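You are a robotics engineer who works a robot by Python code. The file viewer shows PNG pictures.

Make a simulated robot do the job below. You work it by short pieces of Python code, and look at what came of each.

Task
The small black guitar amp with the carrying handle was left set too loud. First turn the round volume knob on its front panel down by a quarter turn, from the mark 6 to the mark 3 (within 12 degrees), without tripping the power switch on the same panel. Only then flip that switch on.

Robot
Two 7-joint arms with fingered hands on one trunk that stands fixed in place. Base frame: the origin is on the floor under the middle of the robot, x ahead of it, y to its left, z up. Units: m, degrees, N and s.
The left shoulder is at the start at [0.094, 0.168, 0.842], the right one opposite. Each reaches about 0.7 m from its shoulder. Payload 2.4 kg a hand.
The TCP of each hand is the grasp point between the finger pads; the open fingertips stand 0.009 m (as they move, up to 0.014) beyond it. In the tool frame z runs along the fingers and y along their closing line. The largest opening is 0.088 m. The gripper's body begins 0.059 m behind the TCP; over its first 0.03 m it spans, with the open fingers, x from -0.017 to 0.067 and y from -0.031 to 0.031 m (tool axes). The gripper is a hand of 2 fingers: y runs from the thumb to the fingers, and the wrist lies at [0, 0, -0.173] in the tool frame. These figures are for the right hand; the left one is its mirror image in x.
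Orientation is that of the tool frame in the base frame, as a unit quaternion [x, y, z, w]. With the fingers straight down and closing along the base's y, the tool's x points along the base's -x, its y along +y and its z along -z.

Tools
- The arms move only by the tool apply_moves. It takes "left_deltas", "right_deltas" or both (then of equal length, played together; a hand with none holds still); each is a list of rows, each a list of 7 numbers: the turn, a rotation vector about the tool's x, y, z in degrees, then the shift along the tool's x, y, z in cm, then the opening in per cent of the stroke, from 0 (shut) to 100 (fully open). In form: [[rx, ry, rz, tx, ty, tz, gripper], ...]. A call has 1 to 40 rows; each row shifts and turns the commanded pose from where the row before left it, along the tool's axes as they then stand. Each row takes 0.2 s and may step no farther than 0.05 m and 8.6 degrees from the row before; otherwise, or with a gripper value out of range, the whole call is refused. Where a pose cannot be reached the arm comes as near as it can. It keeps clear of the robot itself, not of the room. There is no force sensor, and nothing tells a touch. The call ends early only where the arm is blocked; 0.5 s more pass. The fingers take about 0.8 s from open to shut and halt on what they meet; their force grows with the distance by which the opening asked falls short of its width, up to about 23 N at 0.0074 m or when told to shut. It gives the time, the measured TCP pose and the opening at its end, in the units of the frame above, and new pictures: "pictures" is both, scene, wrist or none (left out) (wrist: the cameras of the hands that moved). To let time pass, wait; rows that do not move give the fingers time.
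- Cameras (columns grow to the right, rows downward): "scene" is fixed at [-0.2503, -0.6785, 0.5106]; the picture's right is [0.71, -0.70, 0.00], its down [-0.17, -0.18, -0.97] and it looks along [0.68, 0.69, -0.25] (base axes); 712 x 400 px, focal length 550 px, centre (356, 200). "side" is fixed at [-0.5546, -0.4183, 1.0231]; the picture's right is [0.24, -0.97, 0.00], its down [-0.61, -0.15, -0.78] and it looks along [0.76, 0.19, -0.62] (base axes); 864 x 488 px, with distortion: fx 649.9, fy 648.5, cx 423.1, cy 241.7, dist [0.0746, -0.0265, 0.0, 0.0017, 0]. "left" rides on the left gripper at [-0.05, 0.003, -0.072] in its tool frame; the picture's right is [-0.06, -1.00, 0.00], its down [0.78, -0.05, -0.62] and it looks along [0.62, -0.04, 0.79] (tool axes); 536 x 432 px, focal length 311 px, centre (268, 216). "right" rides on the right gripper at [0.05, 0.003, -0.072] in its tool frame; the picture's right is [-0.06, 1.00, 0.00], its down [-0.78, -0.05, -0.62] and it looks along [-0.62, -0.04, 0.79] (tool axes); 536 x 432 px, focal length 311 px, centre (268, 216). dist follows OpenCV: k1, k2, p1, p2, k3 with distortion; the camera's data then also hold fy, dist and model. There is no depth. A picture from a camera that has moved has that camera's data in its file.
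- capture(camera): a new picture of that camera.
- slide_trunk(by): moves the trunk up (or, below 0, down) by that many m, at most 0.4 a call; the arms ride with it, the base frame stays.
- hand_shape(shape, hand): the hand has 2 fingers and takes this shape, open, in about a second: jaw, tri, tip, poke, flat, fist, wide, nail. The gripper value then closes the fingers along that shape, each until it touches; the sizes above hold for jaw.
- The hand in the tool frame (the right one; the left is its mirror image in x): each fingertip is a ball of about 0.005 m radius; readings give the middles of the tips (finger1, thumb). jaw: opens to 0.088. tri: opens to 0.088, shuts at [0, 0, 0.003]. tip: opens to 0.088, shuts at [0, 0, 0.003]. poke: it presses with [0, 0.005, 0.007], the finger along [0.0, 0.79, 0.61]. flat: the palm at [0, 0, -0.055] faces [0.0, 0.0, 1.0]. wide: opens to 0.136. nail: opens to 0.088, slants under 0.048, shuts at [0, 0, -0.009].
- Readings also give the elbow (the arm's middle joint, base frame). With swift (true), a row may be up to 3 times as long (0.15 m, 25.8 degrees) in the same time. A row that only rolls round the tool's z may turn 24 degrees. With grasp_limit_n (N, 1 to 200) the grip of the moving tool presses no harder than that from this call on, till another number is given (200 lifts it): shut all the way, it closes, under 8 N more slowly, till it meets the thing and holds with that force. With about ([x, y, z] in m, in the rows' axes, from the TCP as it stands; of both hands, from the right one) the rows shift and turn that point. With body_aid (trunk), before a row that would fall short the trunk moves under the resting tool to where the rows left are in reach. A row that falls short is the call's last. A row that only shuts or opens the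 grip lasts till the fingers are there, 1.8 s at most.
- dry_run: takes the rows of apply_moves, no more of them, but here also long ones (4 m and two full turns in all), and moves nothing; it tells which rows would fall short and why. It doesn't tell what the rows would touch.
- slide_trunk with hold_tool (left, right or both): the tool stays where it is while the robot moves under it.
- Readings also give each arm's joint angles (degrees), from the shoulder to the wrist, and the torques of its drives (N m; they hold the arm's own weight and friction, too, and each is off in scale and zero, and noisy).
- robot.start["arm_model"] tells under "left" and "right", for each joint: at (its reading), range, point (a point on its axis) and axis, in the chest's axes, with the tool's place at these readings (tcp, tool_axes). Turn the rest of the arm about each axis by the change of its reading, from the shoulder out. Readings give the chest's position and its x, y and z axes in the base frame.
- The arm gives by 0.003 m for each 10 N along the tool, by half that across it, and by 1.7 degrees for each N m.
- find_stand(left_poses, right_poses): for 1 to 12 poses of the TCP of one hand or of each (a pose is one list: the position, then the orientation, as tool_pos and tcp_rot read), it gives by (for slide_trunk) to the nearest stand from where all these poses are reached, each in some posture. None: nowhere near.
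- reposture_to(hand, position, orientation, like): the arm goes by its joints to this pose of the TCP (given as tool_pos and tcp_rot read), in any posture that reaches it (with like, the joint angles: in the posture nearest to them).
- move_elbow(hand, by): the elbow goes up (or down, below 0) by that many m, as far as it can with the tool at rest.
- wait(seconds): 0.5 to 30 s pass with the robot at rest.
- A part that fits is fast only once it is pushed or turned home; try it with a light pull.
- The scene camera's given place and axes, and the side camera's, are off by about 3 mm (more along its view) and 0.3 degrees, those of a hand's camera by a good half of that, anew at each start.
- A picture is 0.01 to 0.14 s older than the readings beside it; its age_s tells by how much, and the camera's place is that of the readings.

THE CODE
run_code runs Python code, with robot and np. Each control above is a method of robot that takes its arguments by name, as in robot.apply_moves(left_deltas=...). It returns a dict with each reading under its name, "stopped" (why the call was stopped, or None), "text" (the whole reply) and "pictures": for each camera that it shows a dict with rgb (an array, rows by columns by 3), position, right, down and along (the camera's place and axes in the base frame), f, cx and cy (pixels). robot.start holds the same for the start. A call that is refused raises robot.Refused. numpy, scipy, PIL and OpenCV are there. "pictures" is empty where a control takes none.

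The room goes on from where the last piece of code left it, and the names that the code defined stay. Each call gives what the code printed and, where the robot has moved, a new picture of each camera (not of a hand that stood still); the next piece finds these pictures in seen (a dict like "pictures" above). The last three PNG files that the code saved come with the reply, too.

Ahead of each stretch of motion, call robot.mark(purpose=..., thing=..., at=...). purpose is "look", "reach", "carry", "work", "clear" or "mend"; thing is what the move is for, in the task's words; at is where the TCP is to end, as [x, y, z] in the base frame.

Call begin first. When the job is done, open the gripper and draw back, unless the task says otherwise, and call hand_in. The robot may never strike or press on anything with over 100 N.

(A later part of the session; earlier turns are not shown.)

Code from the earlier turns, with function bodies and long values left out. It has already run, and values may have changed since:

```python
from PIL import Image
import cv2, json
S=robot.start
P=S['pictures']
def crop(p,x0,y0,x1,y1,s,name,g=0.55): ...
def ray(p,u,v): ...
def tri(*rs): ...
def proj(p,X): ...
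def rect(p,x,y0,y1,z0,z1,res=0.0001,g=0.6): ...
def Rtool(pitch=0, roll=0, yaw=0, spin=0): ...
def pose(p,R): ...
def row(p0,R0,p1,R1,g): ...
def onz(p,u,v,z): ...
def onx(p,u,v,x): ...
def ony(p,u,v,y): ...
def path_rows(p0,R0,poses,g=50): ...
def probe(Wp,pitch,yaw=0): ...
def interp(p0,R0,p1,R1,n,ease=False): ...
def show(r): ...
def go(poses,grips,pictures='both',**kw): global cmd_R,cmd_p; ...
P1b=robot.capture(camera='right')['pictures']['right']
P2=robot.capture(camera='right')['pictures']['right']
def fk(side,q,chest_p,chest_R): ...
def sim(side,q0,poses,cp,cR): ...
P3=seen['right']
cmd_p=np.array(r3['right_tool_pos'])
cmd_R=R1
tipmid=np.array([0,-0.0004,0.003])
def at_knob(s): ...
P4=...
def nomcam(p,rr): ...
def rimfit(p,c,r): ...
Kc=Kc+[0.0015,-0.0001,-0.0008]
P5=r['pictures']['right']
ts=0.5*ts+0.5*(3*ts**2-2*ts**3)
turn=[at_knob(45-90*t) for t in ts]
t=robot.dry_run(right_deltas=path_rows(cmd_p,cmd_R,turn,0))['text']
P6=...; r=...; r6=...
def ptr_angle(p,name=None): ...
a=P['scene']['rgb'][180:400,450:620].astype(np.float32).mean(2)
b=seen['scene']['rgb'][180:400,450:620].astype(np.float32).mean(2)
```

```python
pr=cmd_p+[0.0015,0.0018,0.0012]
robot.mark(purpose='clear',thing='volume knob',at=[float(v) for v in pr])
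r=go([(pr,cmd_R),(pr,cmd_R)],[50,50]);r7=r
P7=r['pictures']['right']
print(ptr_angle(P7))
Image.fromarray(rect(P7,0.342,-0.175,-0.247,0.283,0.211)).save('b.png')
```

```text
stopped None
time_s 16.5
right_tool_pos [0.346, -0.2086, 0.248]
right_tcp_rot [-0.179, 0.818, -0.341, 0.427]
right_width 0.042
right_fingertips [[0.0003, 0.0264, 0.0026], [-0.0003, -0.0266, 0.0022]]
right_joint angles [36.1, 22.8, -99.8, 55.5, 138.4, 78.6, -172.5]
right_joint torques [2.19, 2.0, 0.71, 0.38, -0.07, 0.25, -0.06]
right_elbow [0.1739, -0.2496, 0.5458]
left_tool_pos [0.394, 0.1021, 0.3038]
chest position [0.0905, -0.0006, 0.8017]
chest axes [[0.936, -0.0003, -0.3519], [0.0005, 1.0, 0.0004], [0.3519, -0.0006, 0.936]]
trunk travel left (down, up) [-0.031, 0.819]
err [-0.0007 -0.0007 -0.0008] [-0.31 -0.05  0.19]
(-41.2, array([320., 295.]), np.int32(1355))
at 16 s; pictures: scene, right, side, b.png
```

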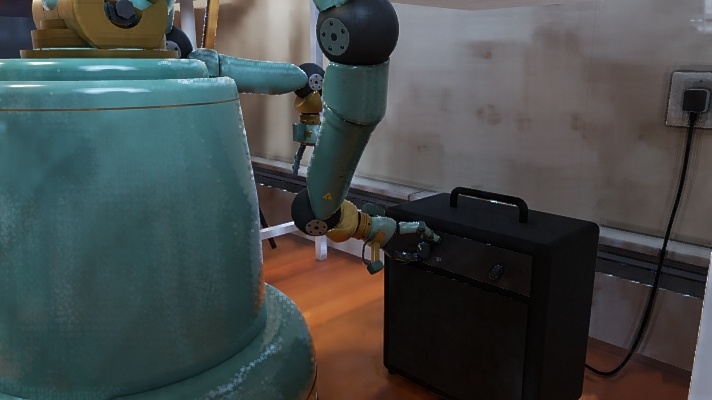

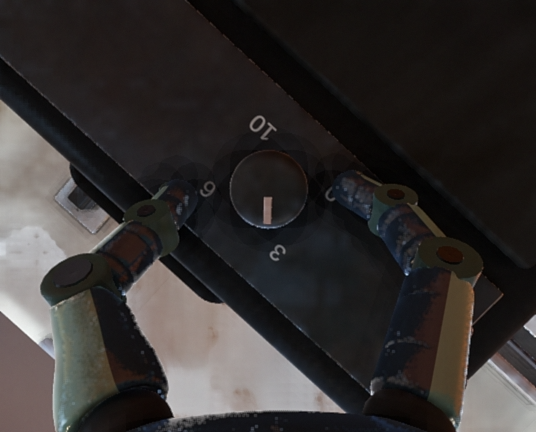

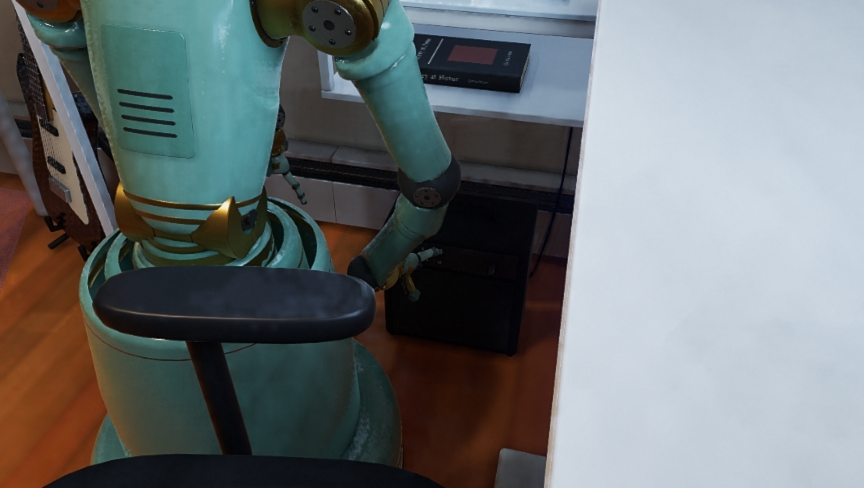

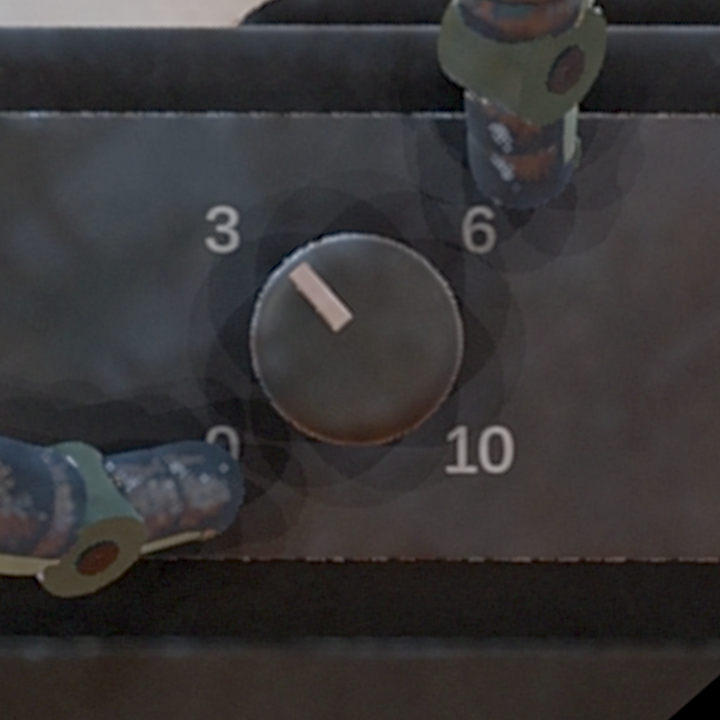

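```python
Rs=Rtool(35,0,0,0)
ps_pre=np.array([0.318,-0.328,0.231])
def bez(c,t):
    c=[np.array(v,float) for v in c]
    while len(c)>1: c=[a+(b-a)*t for a,b in zip(c,c[1:])]
    return c[0]
ctrl=[cmd_p,cmd_p+[-0.045,0,0.002],[0.305,-0.225,0.245],[0.305,-0.315,0.234],ps_pre]
n=11;ts=np.linspace(0,1,n+1)[1:]
path=[(bez(ctrl,t),Rtool(35,0,0,-45+45*(0.4*t+0.6*(3*t*t-2*t**3)))) for t in ts]
grips=[50,50,50,42,34,26,18,10,4,0,0]
for (p,R),g in zip(path,grips): print(p.round(3),g)
t=robot.dry_run(right_deltas=path_rows(cmd_p,cmd_R,path+[(np.array([0.346,-0.328,0.228]),Rs),(np.array([0.346,-0.328,0.255]),Rs)],0))['text'];print(t)
if 'every row' in t:
    robot.mark(purpose='clear',thing='volume knob',at=[float(v) for v in path[2][0]])
    robot.mark(purpose='reach',thing='power switch',at=[float(v) for v in ps_pre])
    r=go(path,grips);r8=r
    P8=r['pictures']['right']
    crop(P8,160,130,380,300,5,'a.png',0.55)
```

```text
[ 0.333 -0.209  0.249] 50
[ 0.322 -0.212  0.249] 50
[ 0.315 -0.219  0.248] 50
[ 0.311 -0.229  0.246] 42
[ 0.308 -0.241  0.244] 34
[ 0.307 -0.256  0.242] 26
[ 0.307 -0.273  0.239] 18
[ 0.309 -0.29   0.237] 10
[ 0.311 -0.307  0.234] 4
[ 0.314 -0.32   0.232] 0
[ 0.318 -0.328  0.231] 0
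every row is in reach
right fingertips at the last pose, as now bent (base frame): [[0.348, -0.301, 0.254], [0.348, -0.355, 0.254]]
stopped None
time_s 19.2
right_tool_pos [0.3178, -0.3271, 0.2321]
right_tcp_rot [0.0, 0.888, 0.001, 0.46]
right_width 0.0
right_fingertips [[-0.0001, 0.0042, 0.0039], [0.0001, -0.0046, 0.0045]]
right_joint angles [35.9, 41.8, -106.8, 49.8, 107.6, 52.6, -98.2]
right_joint torques [1.99, 5.02, 0.52, -0.37, 0.07, 0.22, -0.08]
right_elbow [0.1559, -0.3281, 0.5847]
left_tool_pos [0.3941, 0.1022, 0.3037]
chest position [0.0909, -0.0008, 0.8023]
chest axes [[0.9362, 0.0004, -0.3514], [0.0, 1.0, 0.0011], [0.3514, -0.001, 0.9362]]
trunk travel left (down, up) [-0.031, 0.819]
err [-0.0002  0.0009  0.0011] [0.1  0.23 0.05]
at 19 s; pictures: scene, right, side, a.png
```

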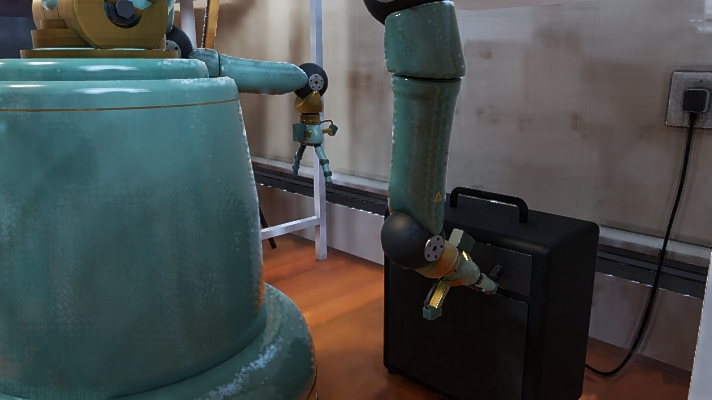

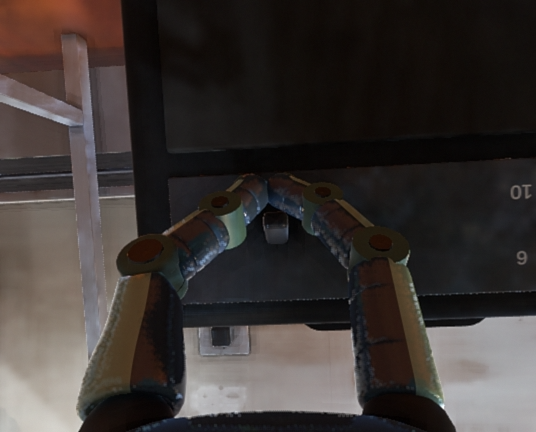

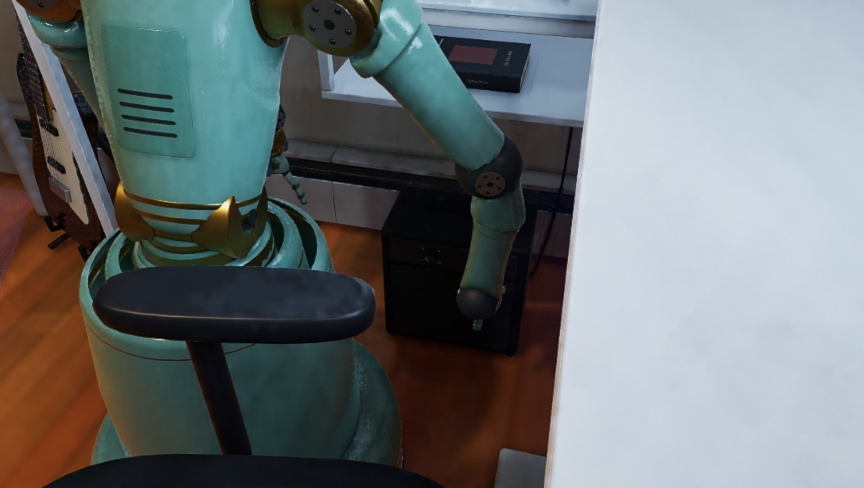

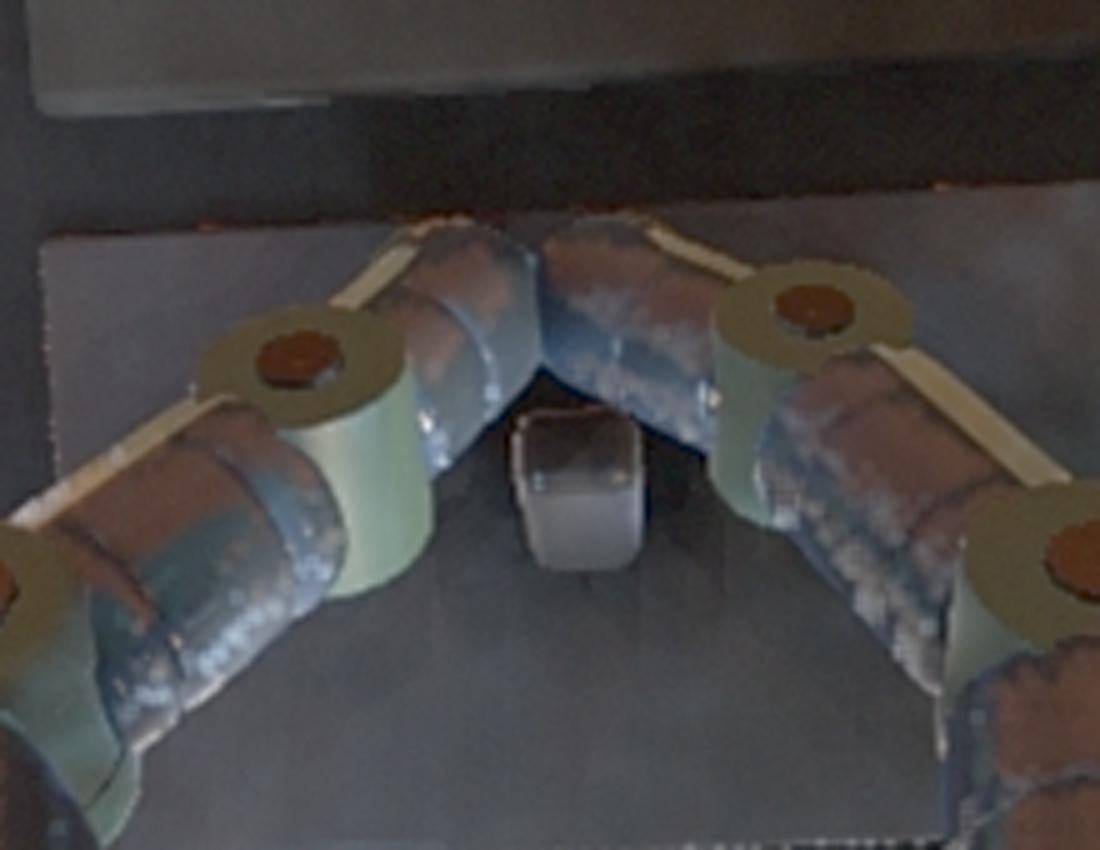

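```python
C8=nomcam(P8,r8);C0=nomcam(P['right'],S)
for k,a,b in (('end top',(580,483),(400,255)),('end bottom',(575,408),(400,205)),('root top',(585,570),(415,592))):
    X,e=tri(ray(C8,160+a[0]/5,130+a[1]/5),ray(C0,225+b[0]/16,235+b[1]/16));print(k,X.round(4),np.round(e,4))
print('width',onx(C8,160+514/5,130+445/5,0.342).round(4),onx(C8,160+644/5,130+445/5,0.342).round(4))
print('root on panel',onx(C8,160+585/5,130+570/5,0.360).round(4))
print('6 mark',onx(C8,521.5,257.5,0.3604).round(4), 'panel BR',onx(C8,160+42/5,130+240/5,0.3604).round(4))
X,e=tri(ray(C8,160+42/5,130+240/5),ray(C0,180+143/5,210+207/5));print('BR tri',X.round(4),e)
print('tips seam',onx(C8,160+540/5,130+290/5,0.321).round(4))
crop(P1b,0,235,80,305,12,'a.png',0.55);crop(P2,0,235,80,305,12,'b.png',0.55)
crop(seen['scene'],465,250,525,305,16,'c.png',0.6)
```

```text
end top [ 0.3397 -0.3253  0.2424] [0.0005 0.0005]
end bottom [ 0.3408 -0.3256  0.2371] [0.0004 0.0004]
root top [ 0.3577 -0.3257  0.2512] [0.0004 0.0004]
width [ 0.342  -0.3305  0.2397] [ 0.342  -0.3212  0.2401]
root on panel [ 0.36   -0.3262  0.2516]
6 mark [ 0.3604 -0.2262  0.2619] panel BR [ 0.3604 -0.3705  0.2215]
BR tri [ 0.3576 -0.3691  0.2218] [0.0004305785548576474, 0.00043057855485761573]
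tips seam [ 0.321  -0.3274  0.2294]
at 19 s; pictures: a.png, b.png, c.png
```

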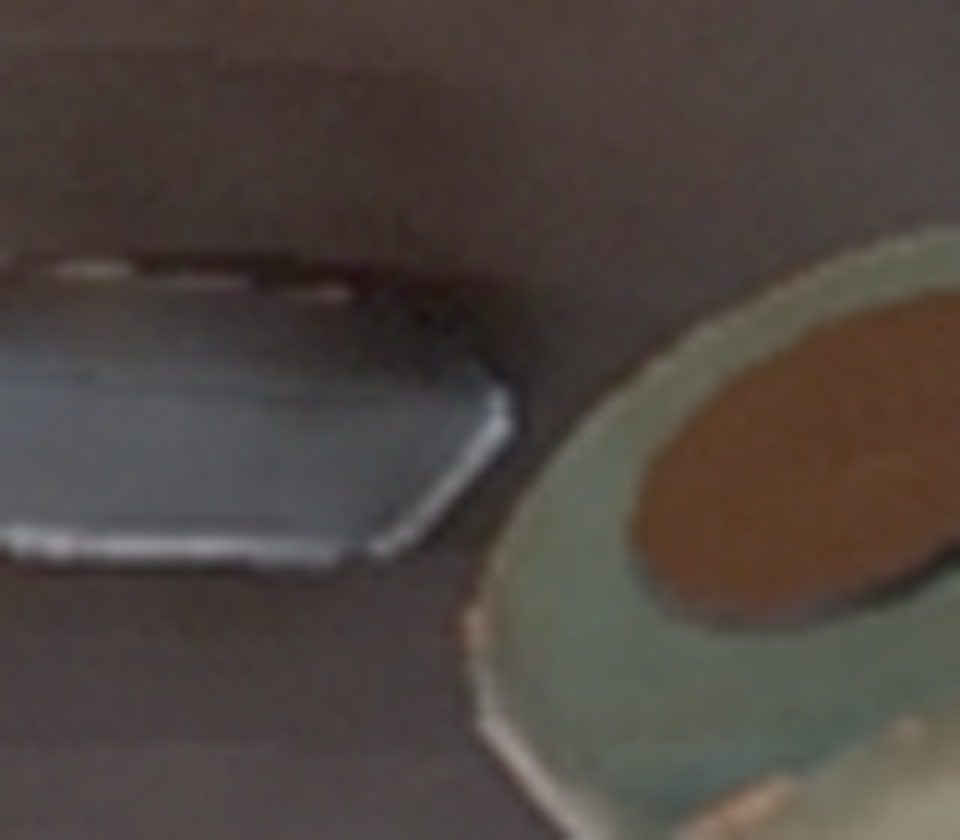

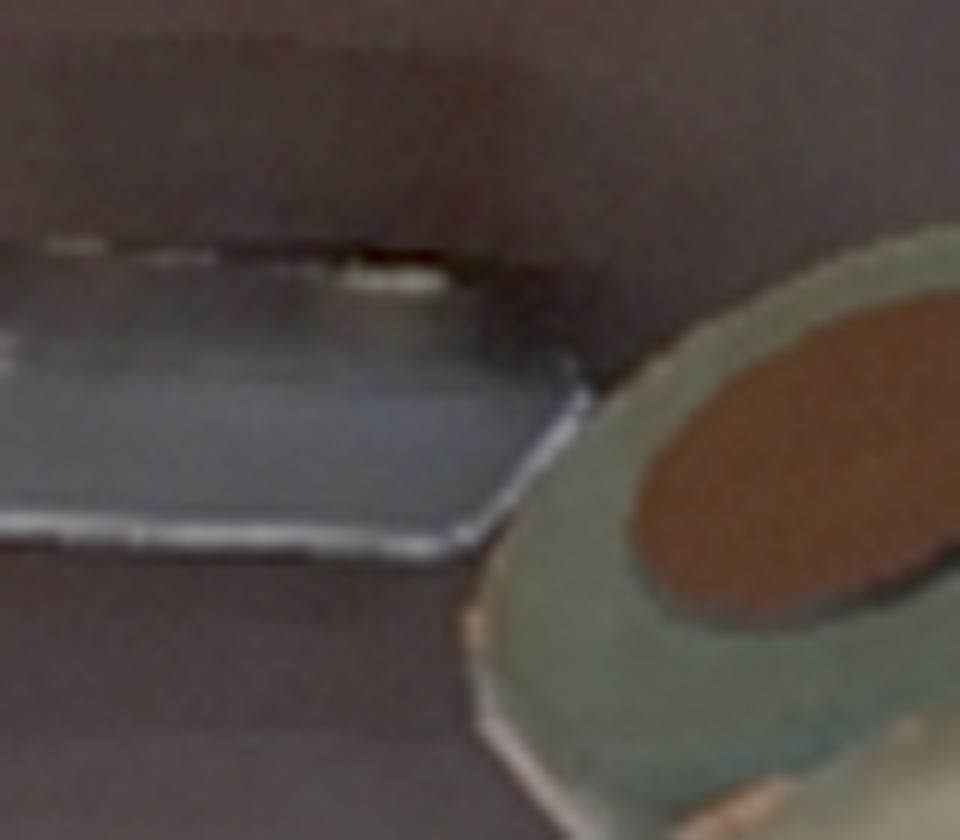

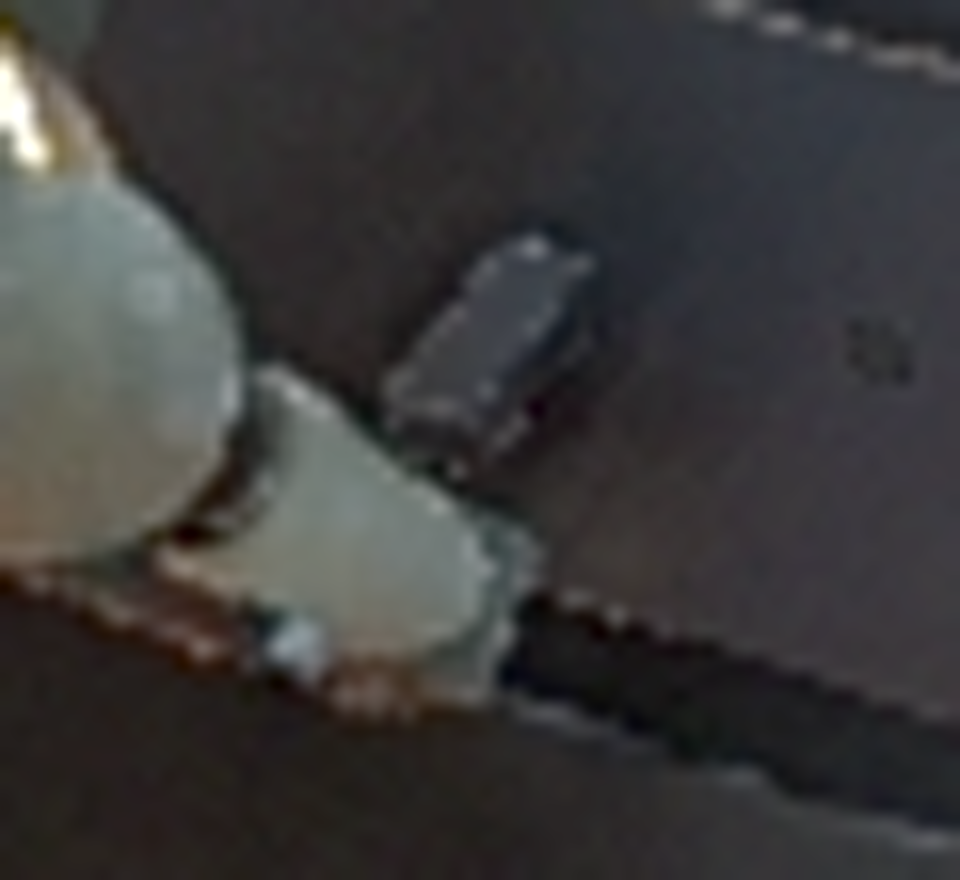

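```python
A=np.array([0.3409,-0.3263,0.2300]);B=np.array([0.3404,-0.3263,0.2483])
ap=[(np.array([0.326,-0.3272,0.2300]),Rs),(np.array([0.335,-0.3265,0.2295]),Rs),(A,Rs)]
up=interp(A,Rs,B,Rs,5,True)
t=robot.dry_run(right_deltas=path_rows(cmd_p,cmd_R,ap+up,0))['text'];print(t)
if 'every row' in t:
    robot.mark(purpose='work',thing='power switch',at=[float(v) for v in B])
    r=go(ap+up,0);r9=r
    P9=r['pictures']['right']
    crop(P9,160,130,380,300,5,'a.png',0.55)
    crop(r['pictures']['scene'],465,240,535,300,14,'c.png',0.6)
```

```text
every row is in reach
right fingertips at the last pose, as now bent (base frame): [[0.343, -0.322, 0.247], [0.343, -0.33, 0.247]]
stopped None
time_s 21.3
right_tool_pos [0.3402, -0.3251, 0.2482]
right_tcp_rot [0.001, 0.888, 0.001, 0.46]
right_width 0.0
right_fingertips [[0.0, 0.0035, 0.0026], [0.0, -0.0031, 0.0031]]
right_joint angles [39.0, 46.1, -104.7, 57.7, 109.4, 49.8, -103.8]
right_joint torques [4.69, 6.62, 2.17, -0.53, -0.16, 1.55, -0.09]
right_elbow [0.1666, -0.3427, 0.5994]
left_tool_pos [0.3943, 0.102, 0.3037]
chest position [0.0912, -0.0012, 0.8022]
chest axes [[0.936, 0.0005, -0.3519], [0.0, 1.0, 0.0015], [0.3519, -0.0014, 0.936]]
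trunk travel left (down, up) [-0.031, 0.819]
err [-0.0002  0.0012 -0.0001] [ 0.15  0.23 -0.05]
at 21 s; pictures: scene, right, side, a.png, c.png
```

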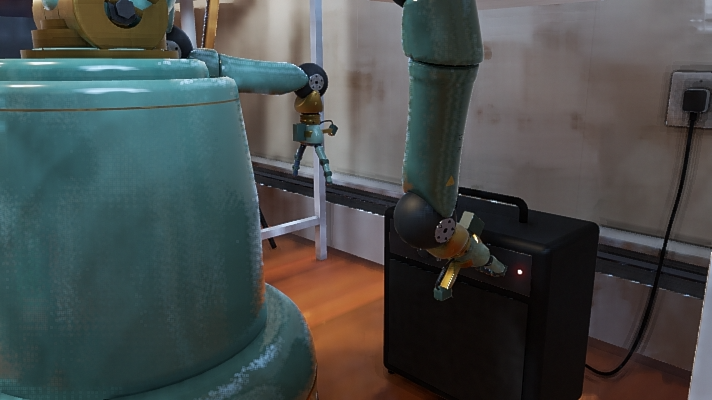

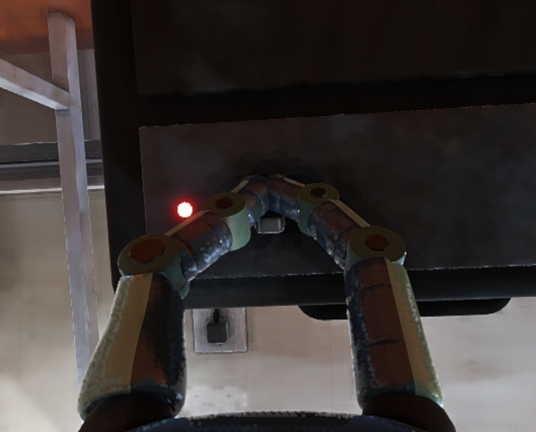

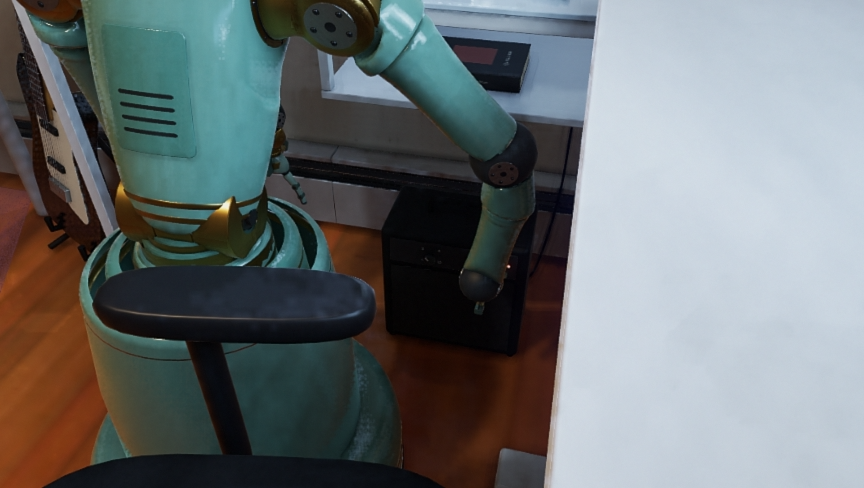

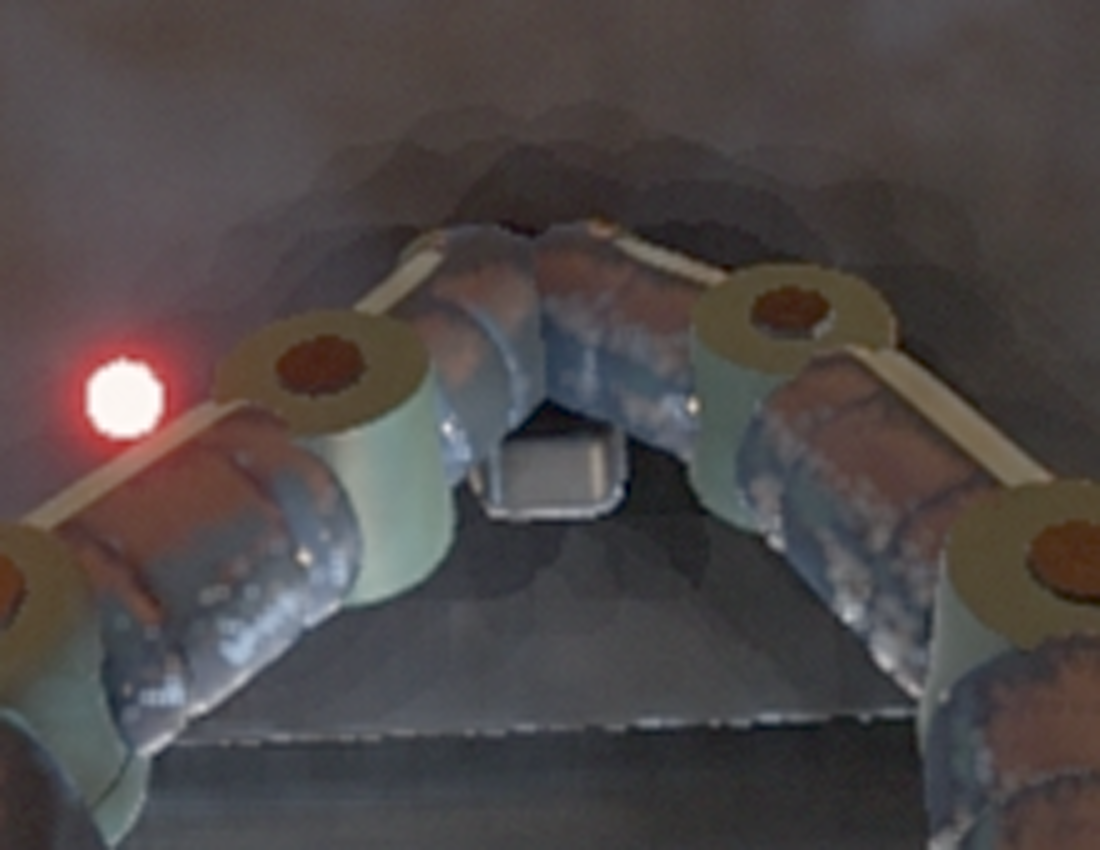

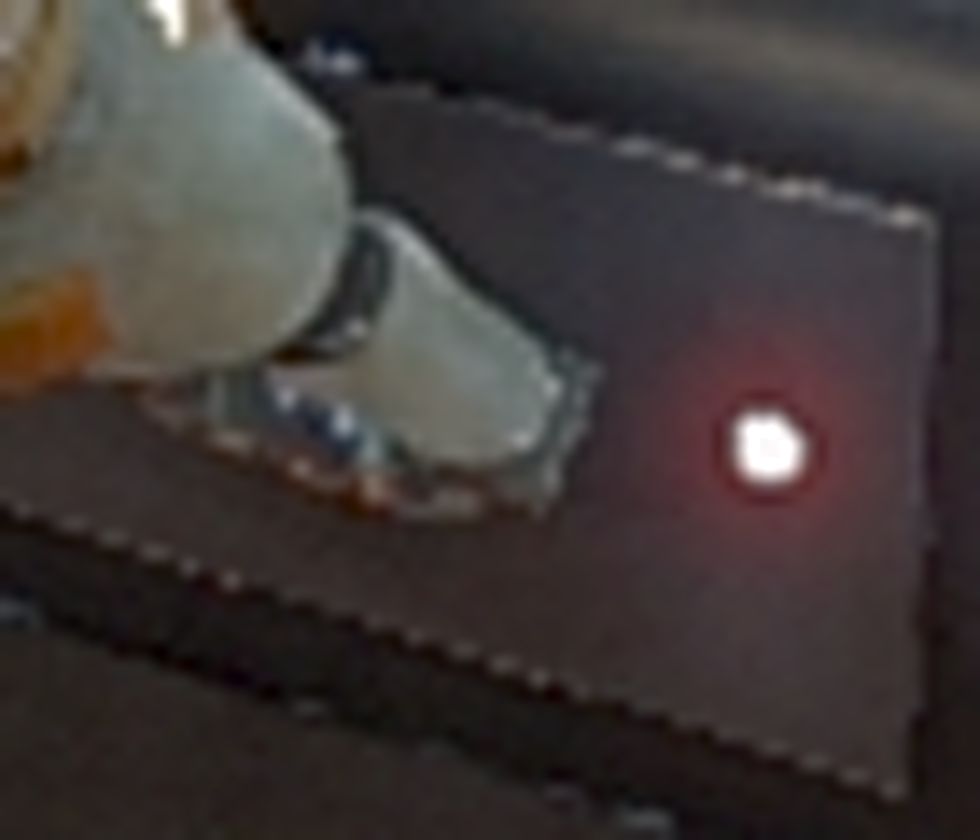

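```python
end=np.array([0.262,-0.300,0.252])
ctrl=[cmd_p,cmd_p+[-0.02,0,-0.008],[0.29,-0.32,0.243],end]
ts=np.linspace(0,1,8)[1:]
path=[(bez(ctrl,t),Rs) for t in ts]
grips=[0,0,25,50,75,100,100]
t=robot.dry_run(right_deltas=path_rows(cmd_p,cmd_R,path,0))['text'];print(t)
if 'every row' in t:
    robot.mark(purpose='clear',thing='power switch',at=[float(v) for v in end])
    r=go(path,grips);r10=r
    P10=r['pictures']['right']
    Image.fromarray(rect(nomcam(P10,r10),0.342,-0.17,-0.38,0.29,0.21,res=0.00015)).save('a.png')
    print(ptr_angle(P10))
    a=P['scene']['rgb'][180:400,530:620].astype(np.float32).mean(2);b=r['pictures']['scene']['rgb'][180:400,530:620].astype(np.float32).mean(2)
    print(cv2.phaseCorrelate(a,b))
    crop(r['pictures']['side'],380,200,540,300,7,'b.png',0.55)
```

```text
every row is in reach
right fingertips at the last pose, as now bent (base frame): [[0.264, -0.297, 0.251], [0.264, -0.303, 0.251]]
stopped None
time_s 23.2
right_tool_pos [0.2612, -0.2992, 0.2564]
right_tcp_rot [0.001, 0.887, 0.0, 0.461]
right_width 0.0865
right_fingertips [[0.0002, 0.0488, 0.004], [-0.0005, -0.0495, 0.0032]]
right_joint angles [31.3, 48.9, -106.3, 69.4, 111.8, 62.1, -111.6]
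right_joint torques [1.11, 4.97, 0.13, -0.21, -0.1, 0.13, 0.0]
right_elbow [0.1364, -0.3525, 0.5998]
left_tool_pos [0.394, 0.1022, 0.3036]
chest position [0.0908, -0.0009, 0.8019]
chest axes [[0.9361, 0.0004, -0.3517], [0.0, 1.0, 0.0011], [0.3517, -0.001, 0.9361]]
trunk travel left (down, up) [-0.031, 0.819]
err [-0.0008  0.0008  0.0044] [ 0.05  0.08 -0.1 ]
(-34.0, array([327., 310.]), np.int32(2787))
((-0.004245645337725534, 0.507444350125624), 0.9782281823805821)
Traceback (most recent call last):
  File "code31", line 15, in <module>
    crop(r['pictures']['side'],380,200,540,300,7,'b.png',0.55)
         ~~~~~~~~~~~~~^^^^^^^^
KeyError: 'side'
at 23 s; pictures: scene, right, side, a.png
```

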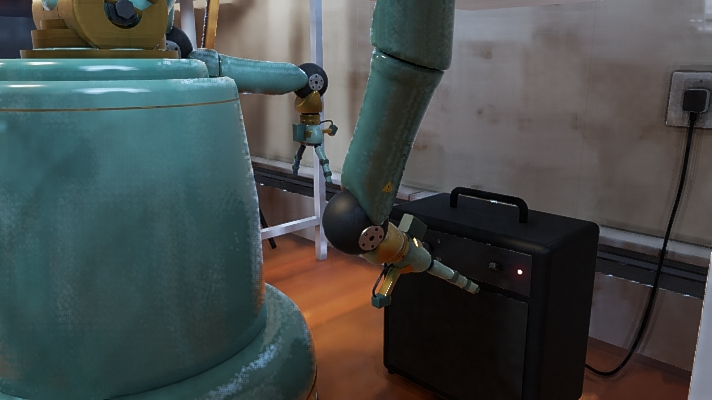

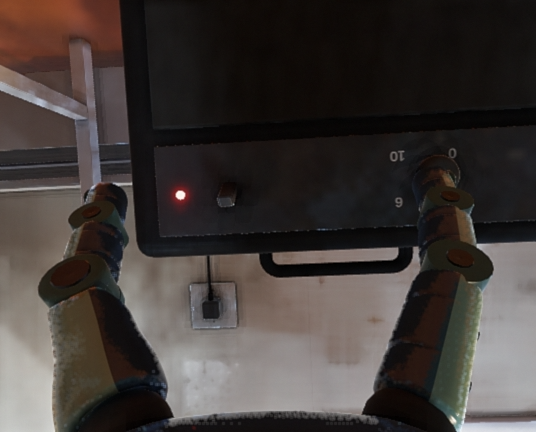

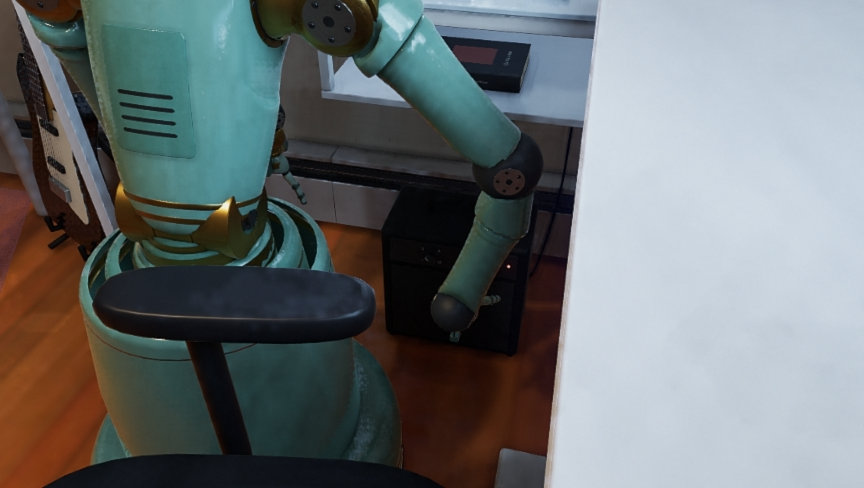

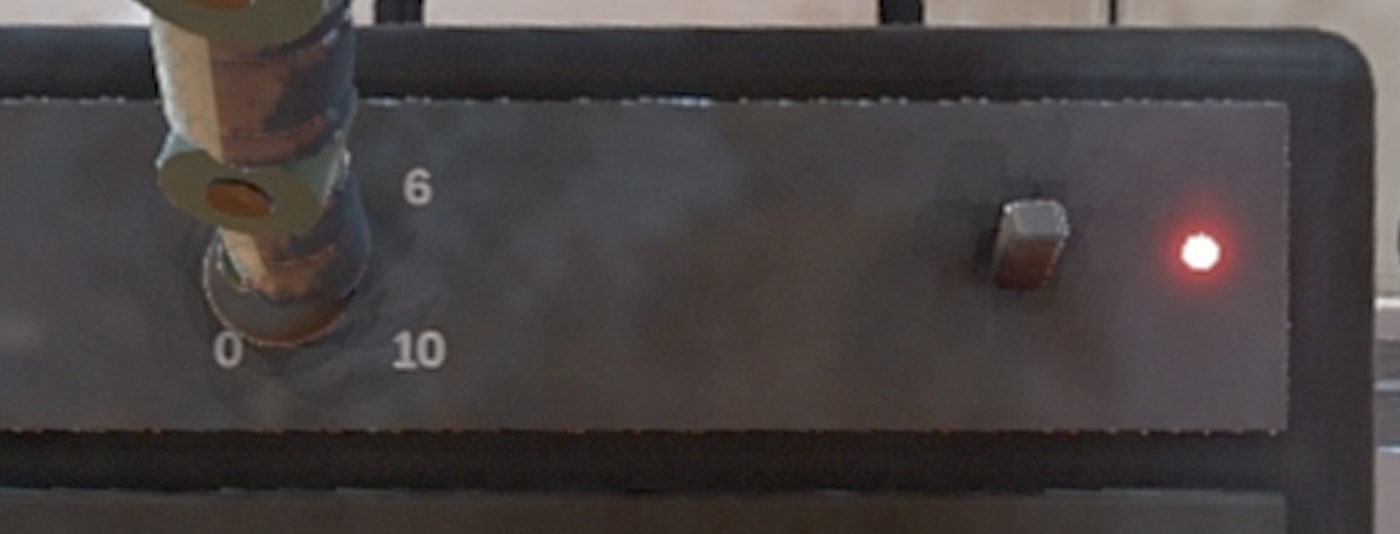

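```python
ims=[robot.capture(camera='side')['pictures']['side'] for _ in range(3)]
sd=dict(ims[0]);sd['rgb']=np.mean([i['rgb'] for i in ims],0).astype(np.uint8)
crop(sd,408,235,452,275,20,'a.png',0.5)
for nm,a in (('3',-41),('6',45)):
    X=np.array([0.342,-0.2105-0.0055*np.sin(np.radians(a)),0.248+0.0055*np.cos(np.radians(a))])
    print(nm,(proj(sd,X)-[408,235])*20)
print('label3',(proj(sd,[0.3604,-0.1945,0.2615])-[408,235])*20,'label6',(proj(sd,[0.3604,-0.226,0.2615])-[408,235])*20)
```

```text
3 [396.37833744 422.28937111]
6 [475.35920998 436.91264849]
label3 [313.57073323 201.87858754] label6 [643.46302771 252.85130741]
at 23 s; pictures: a.png
```

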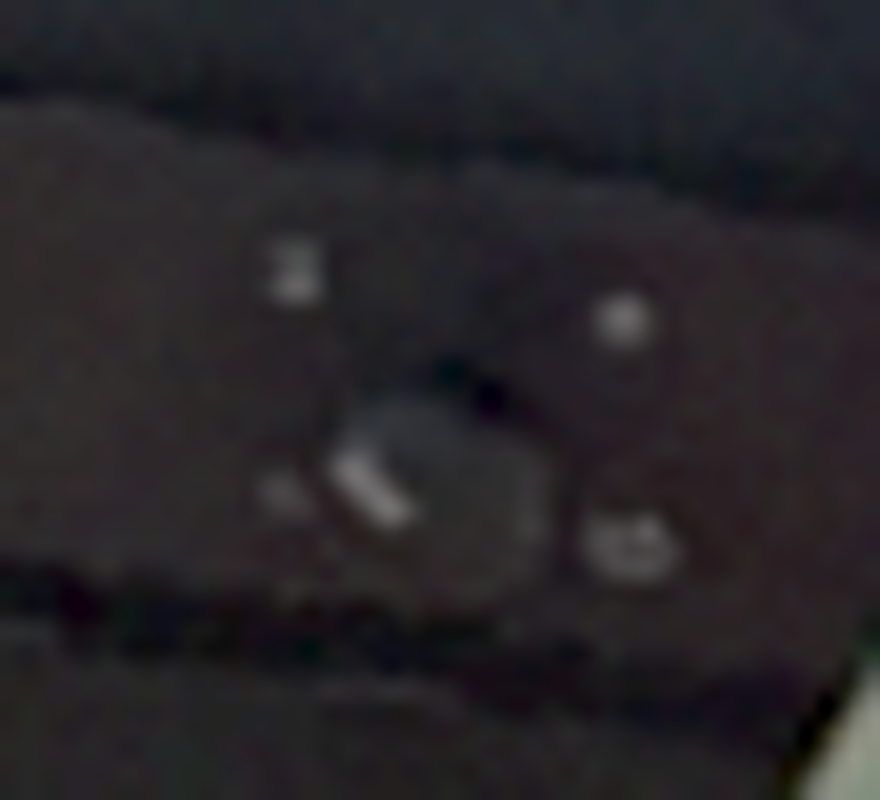

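Request:
hand_in()

```text
Handed in.
```

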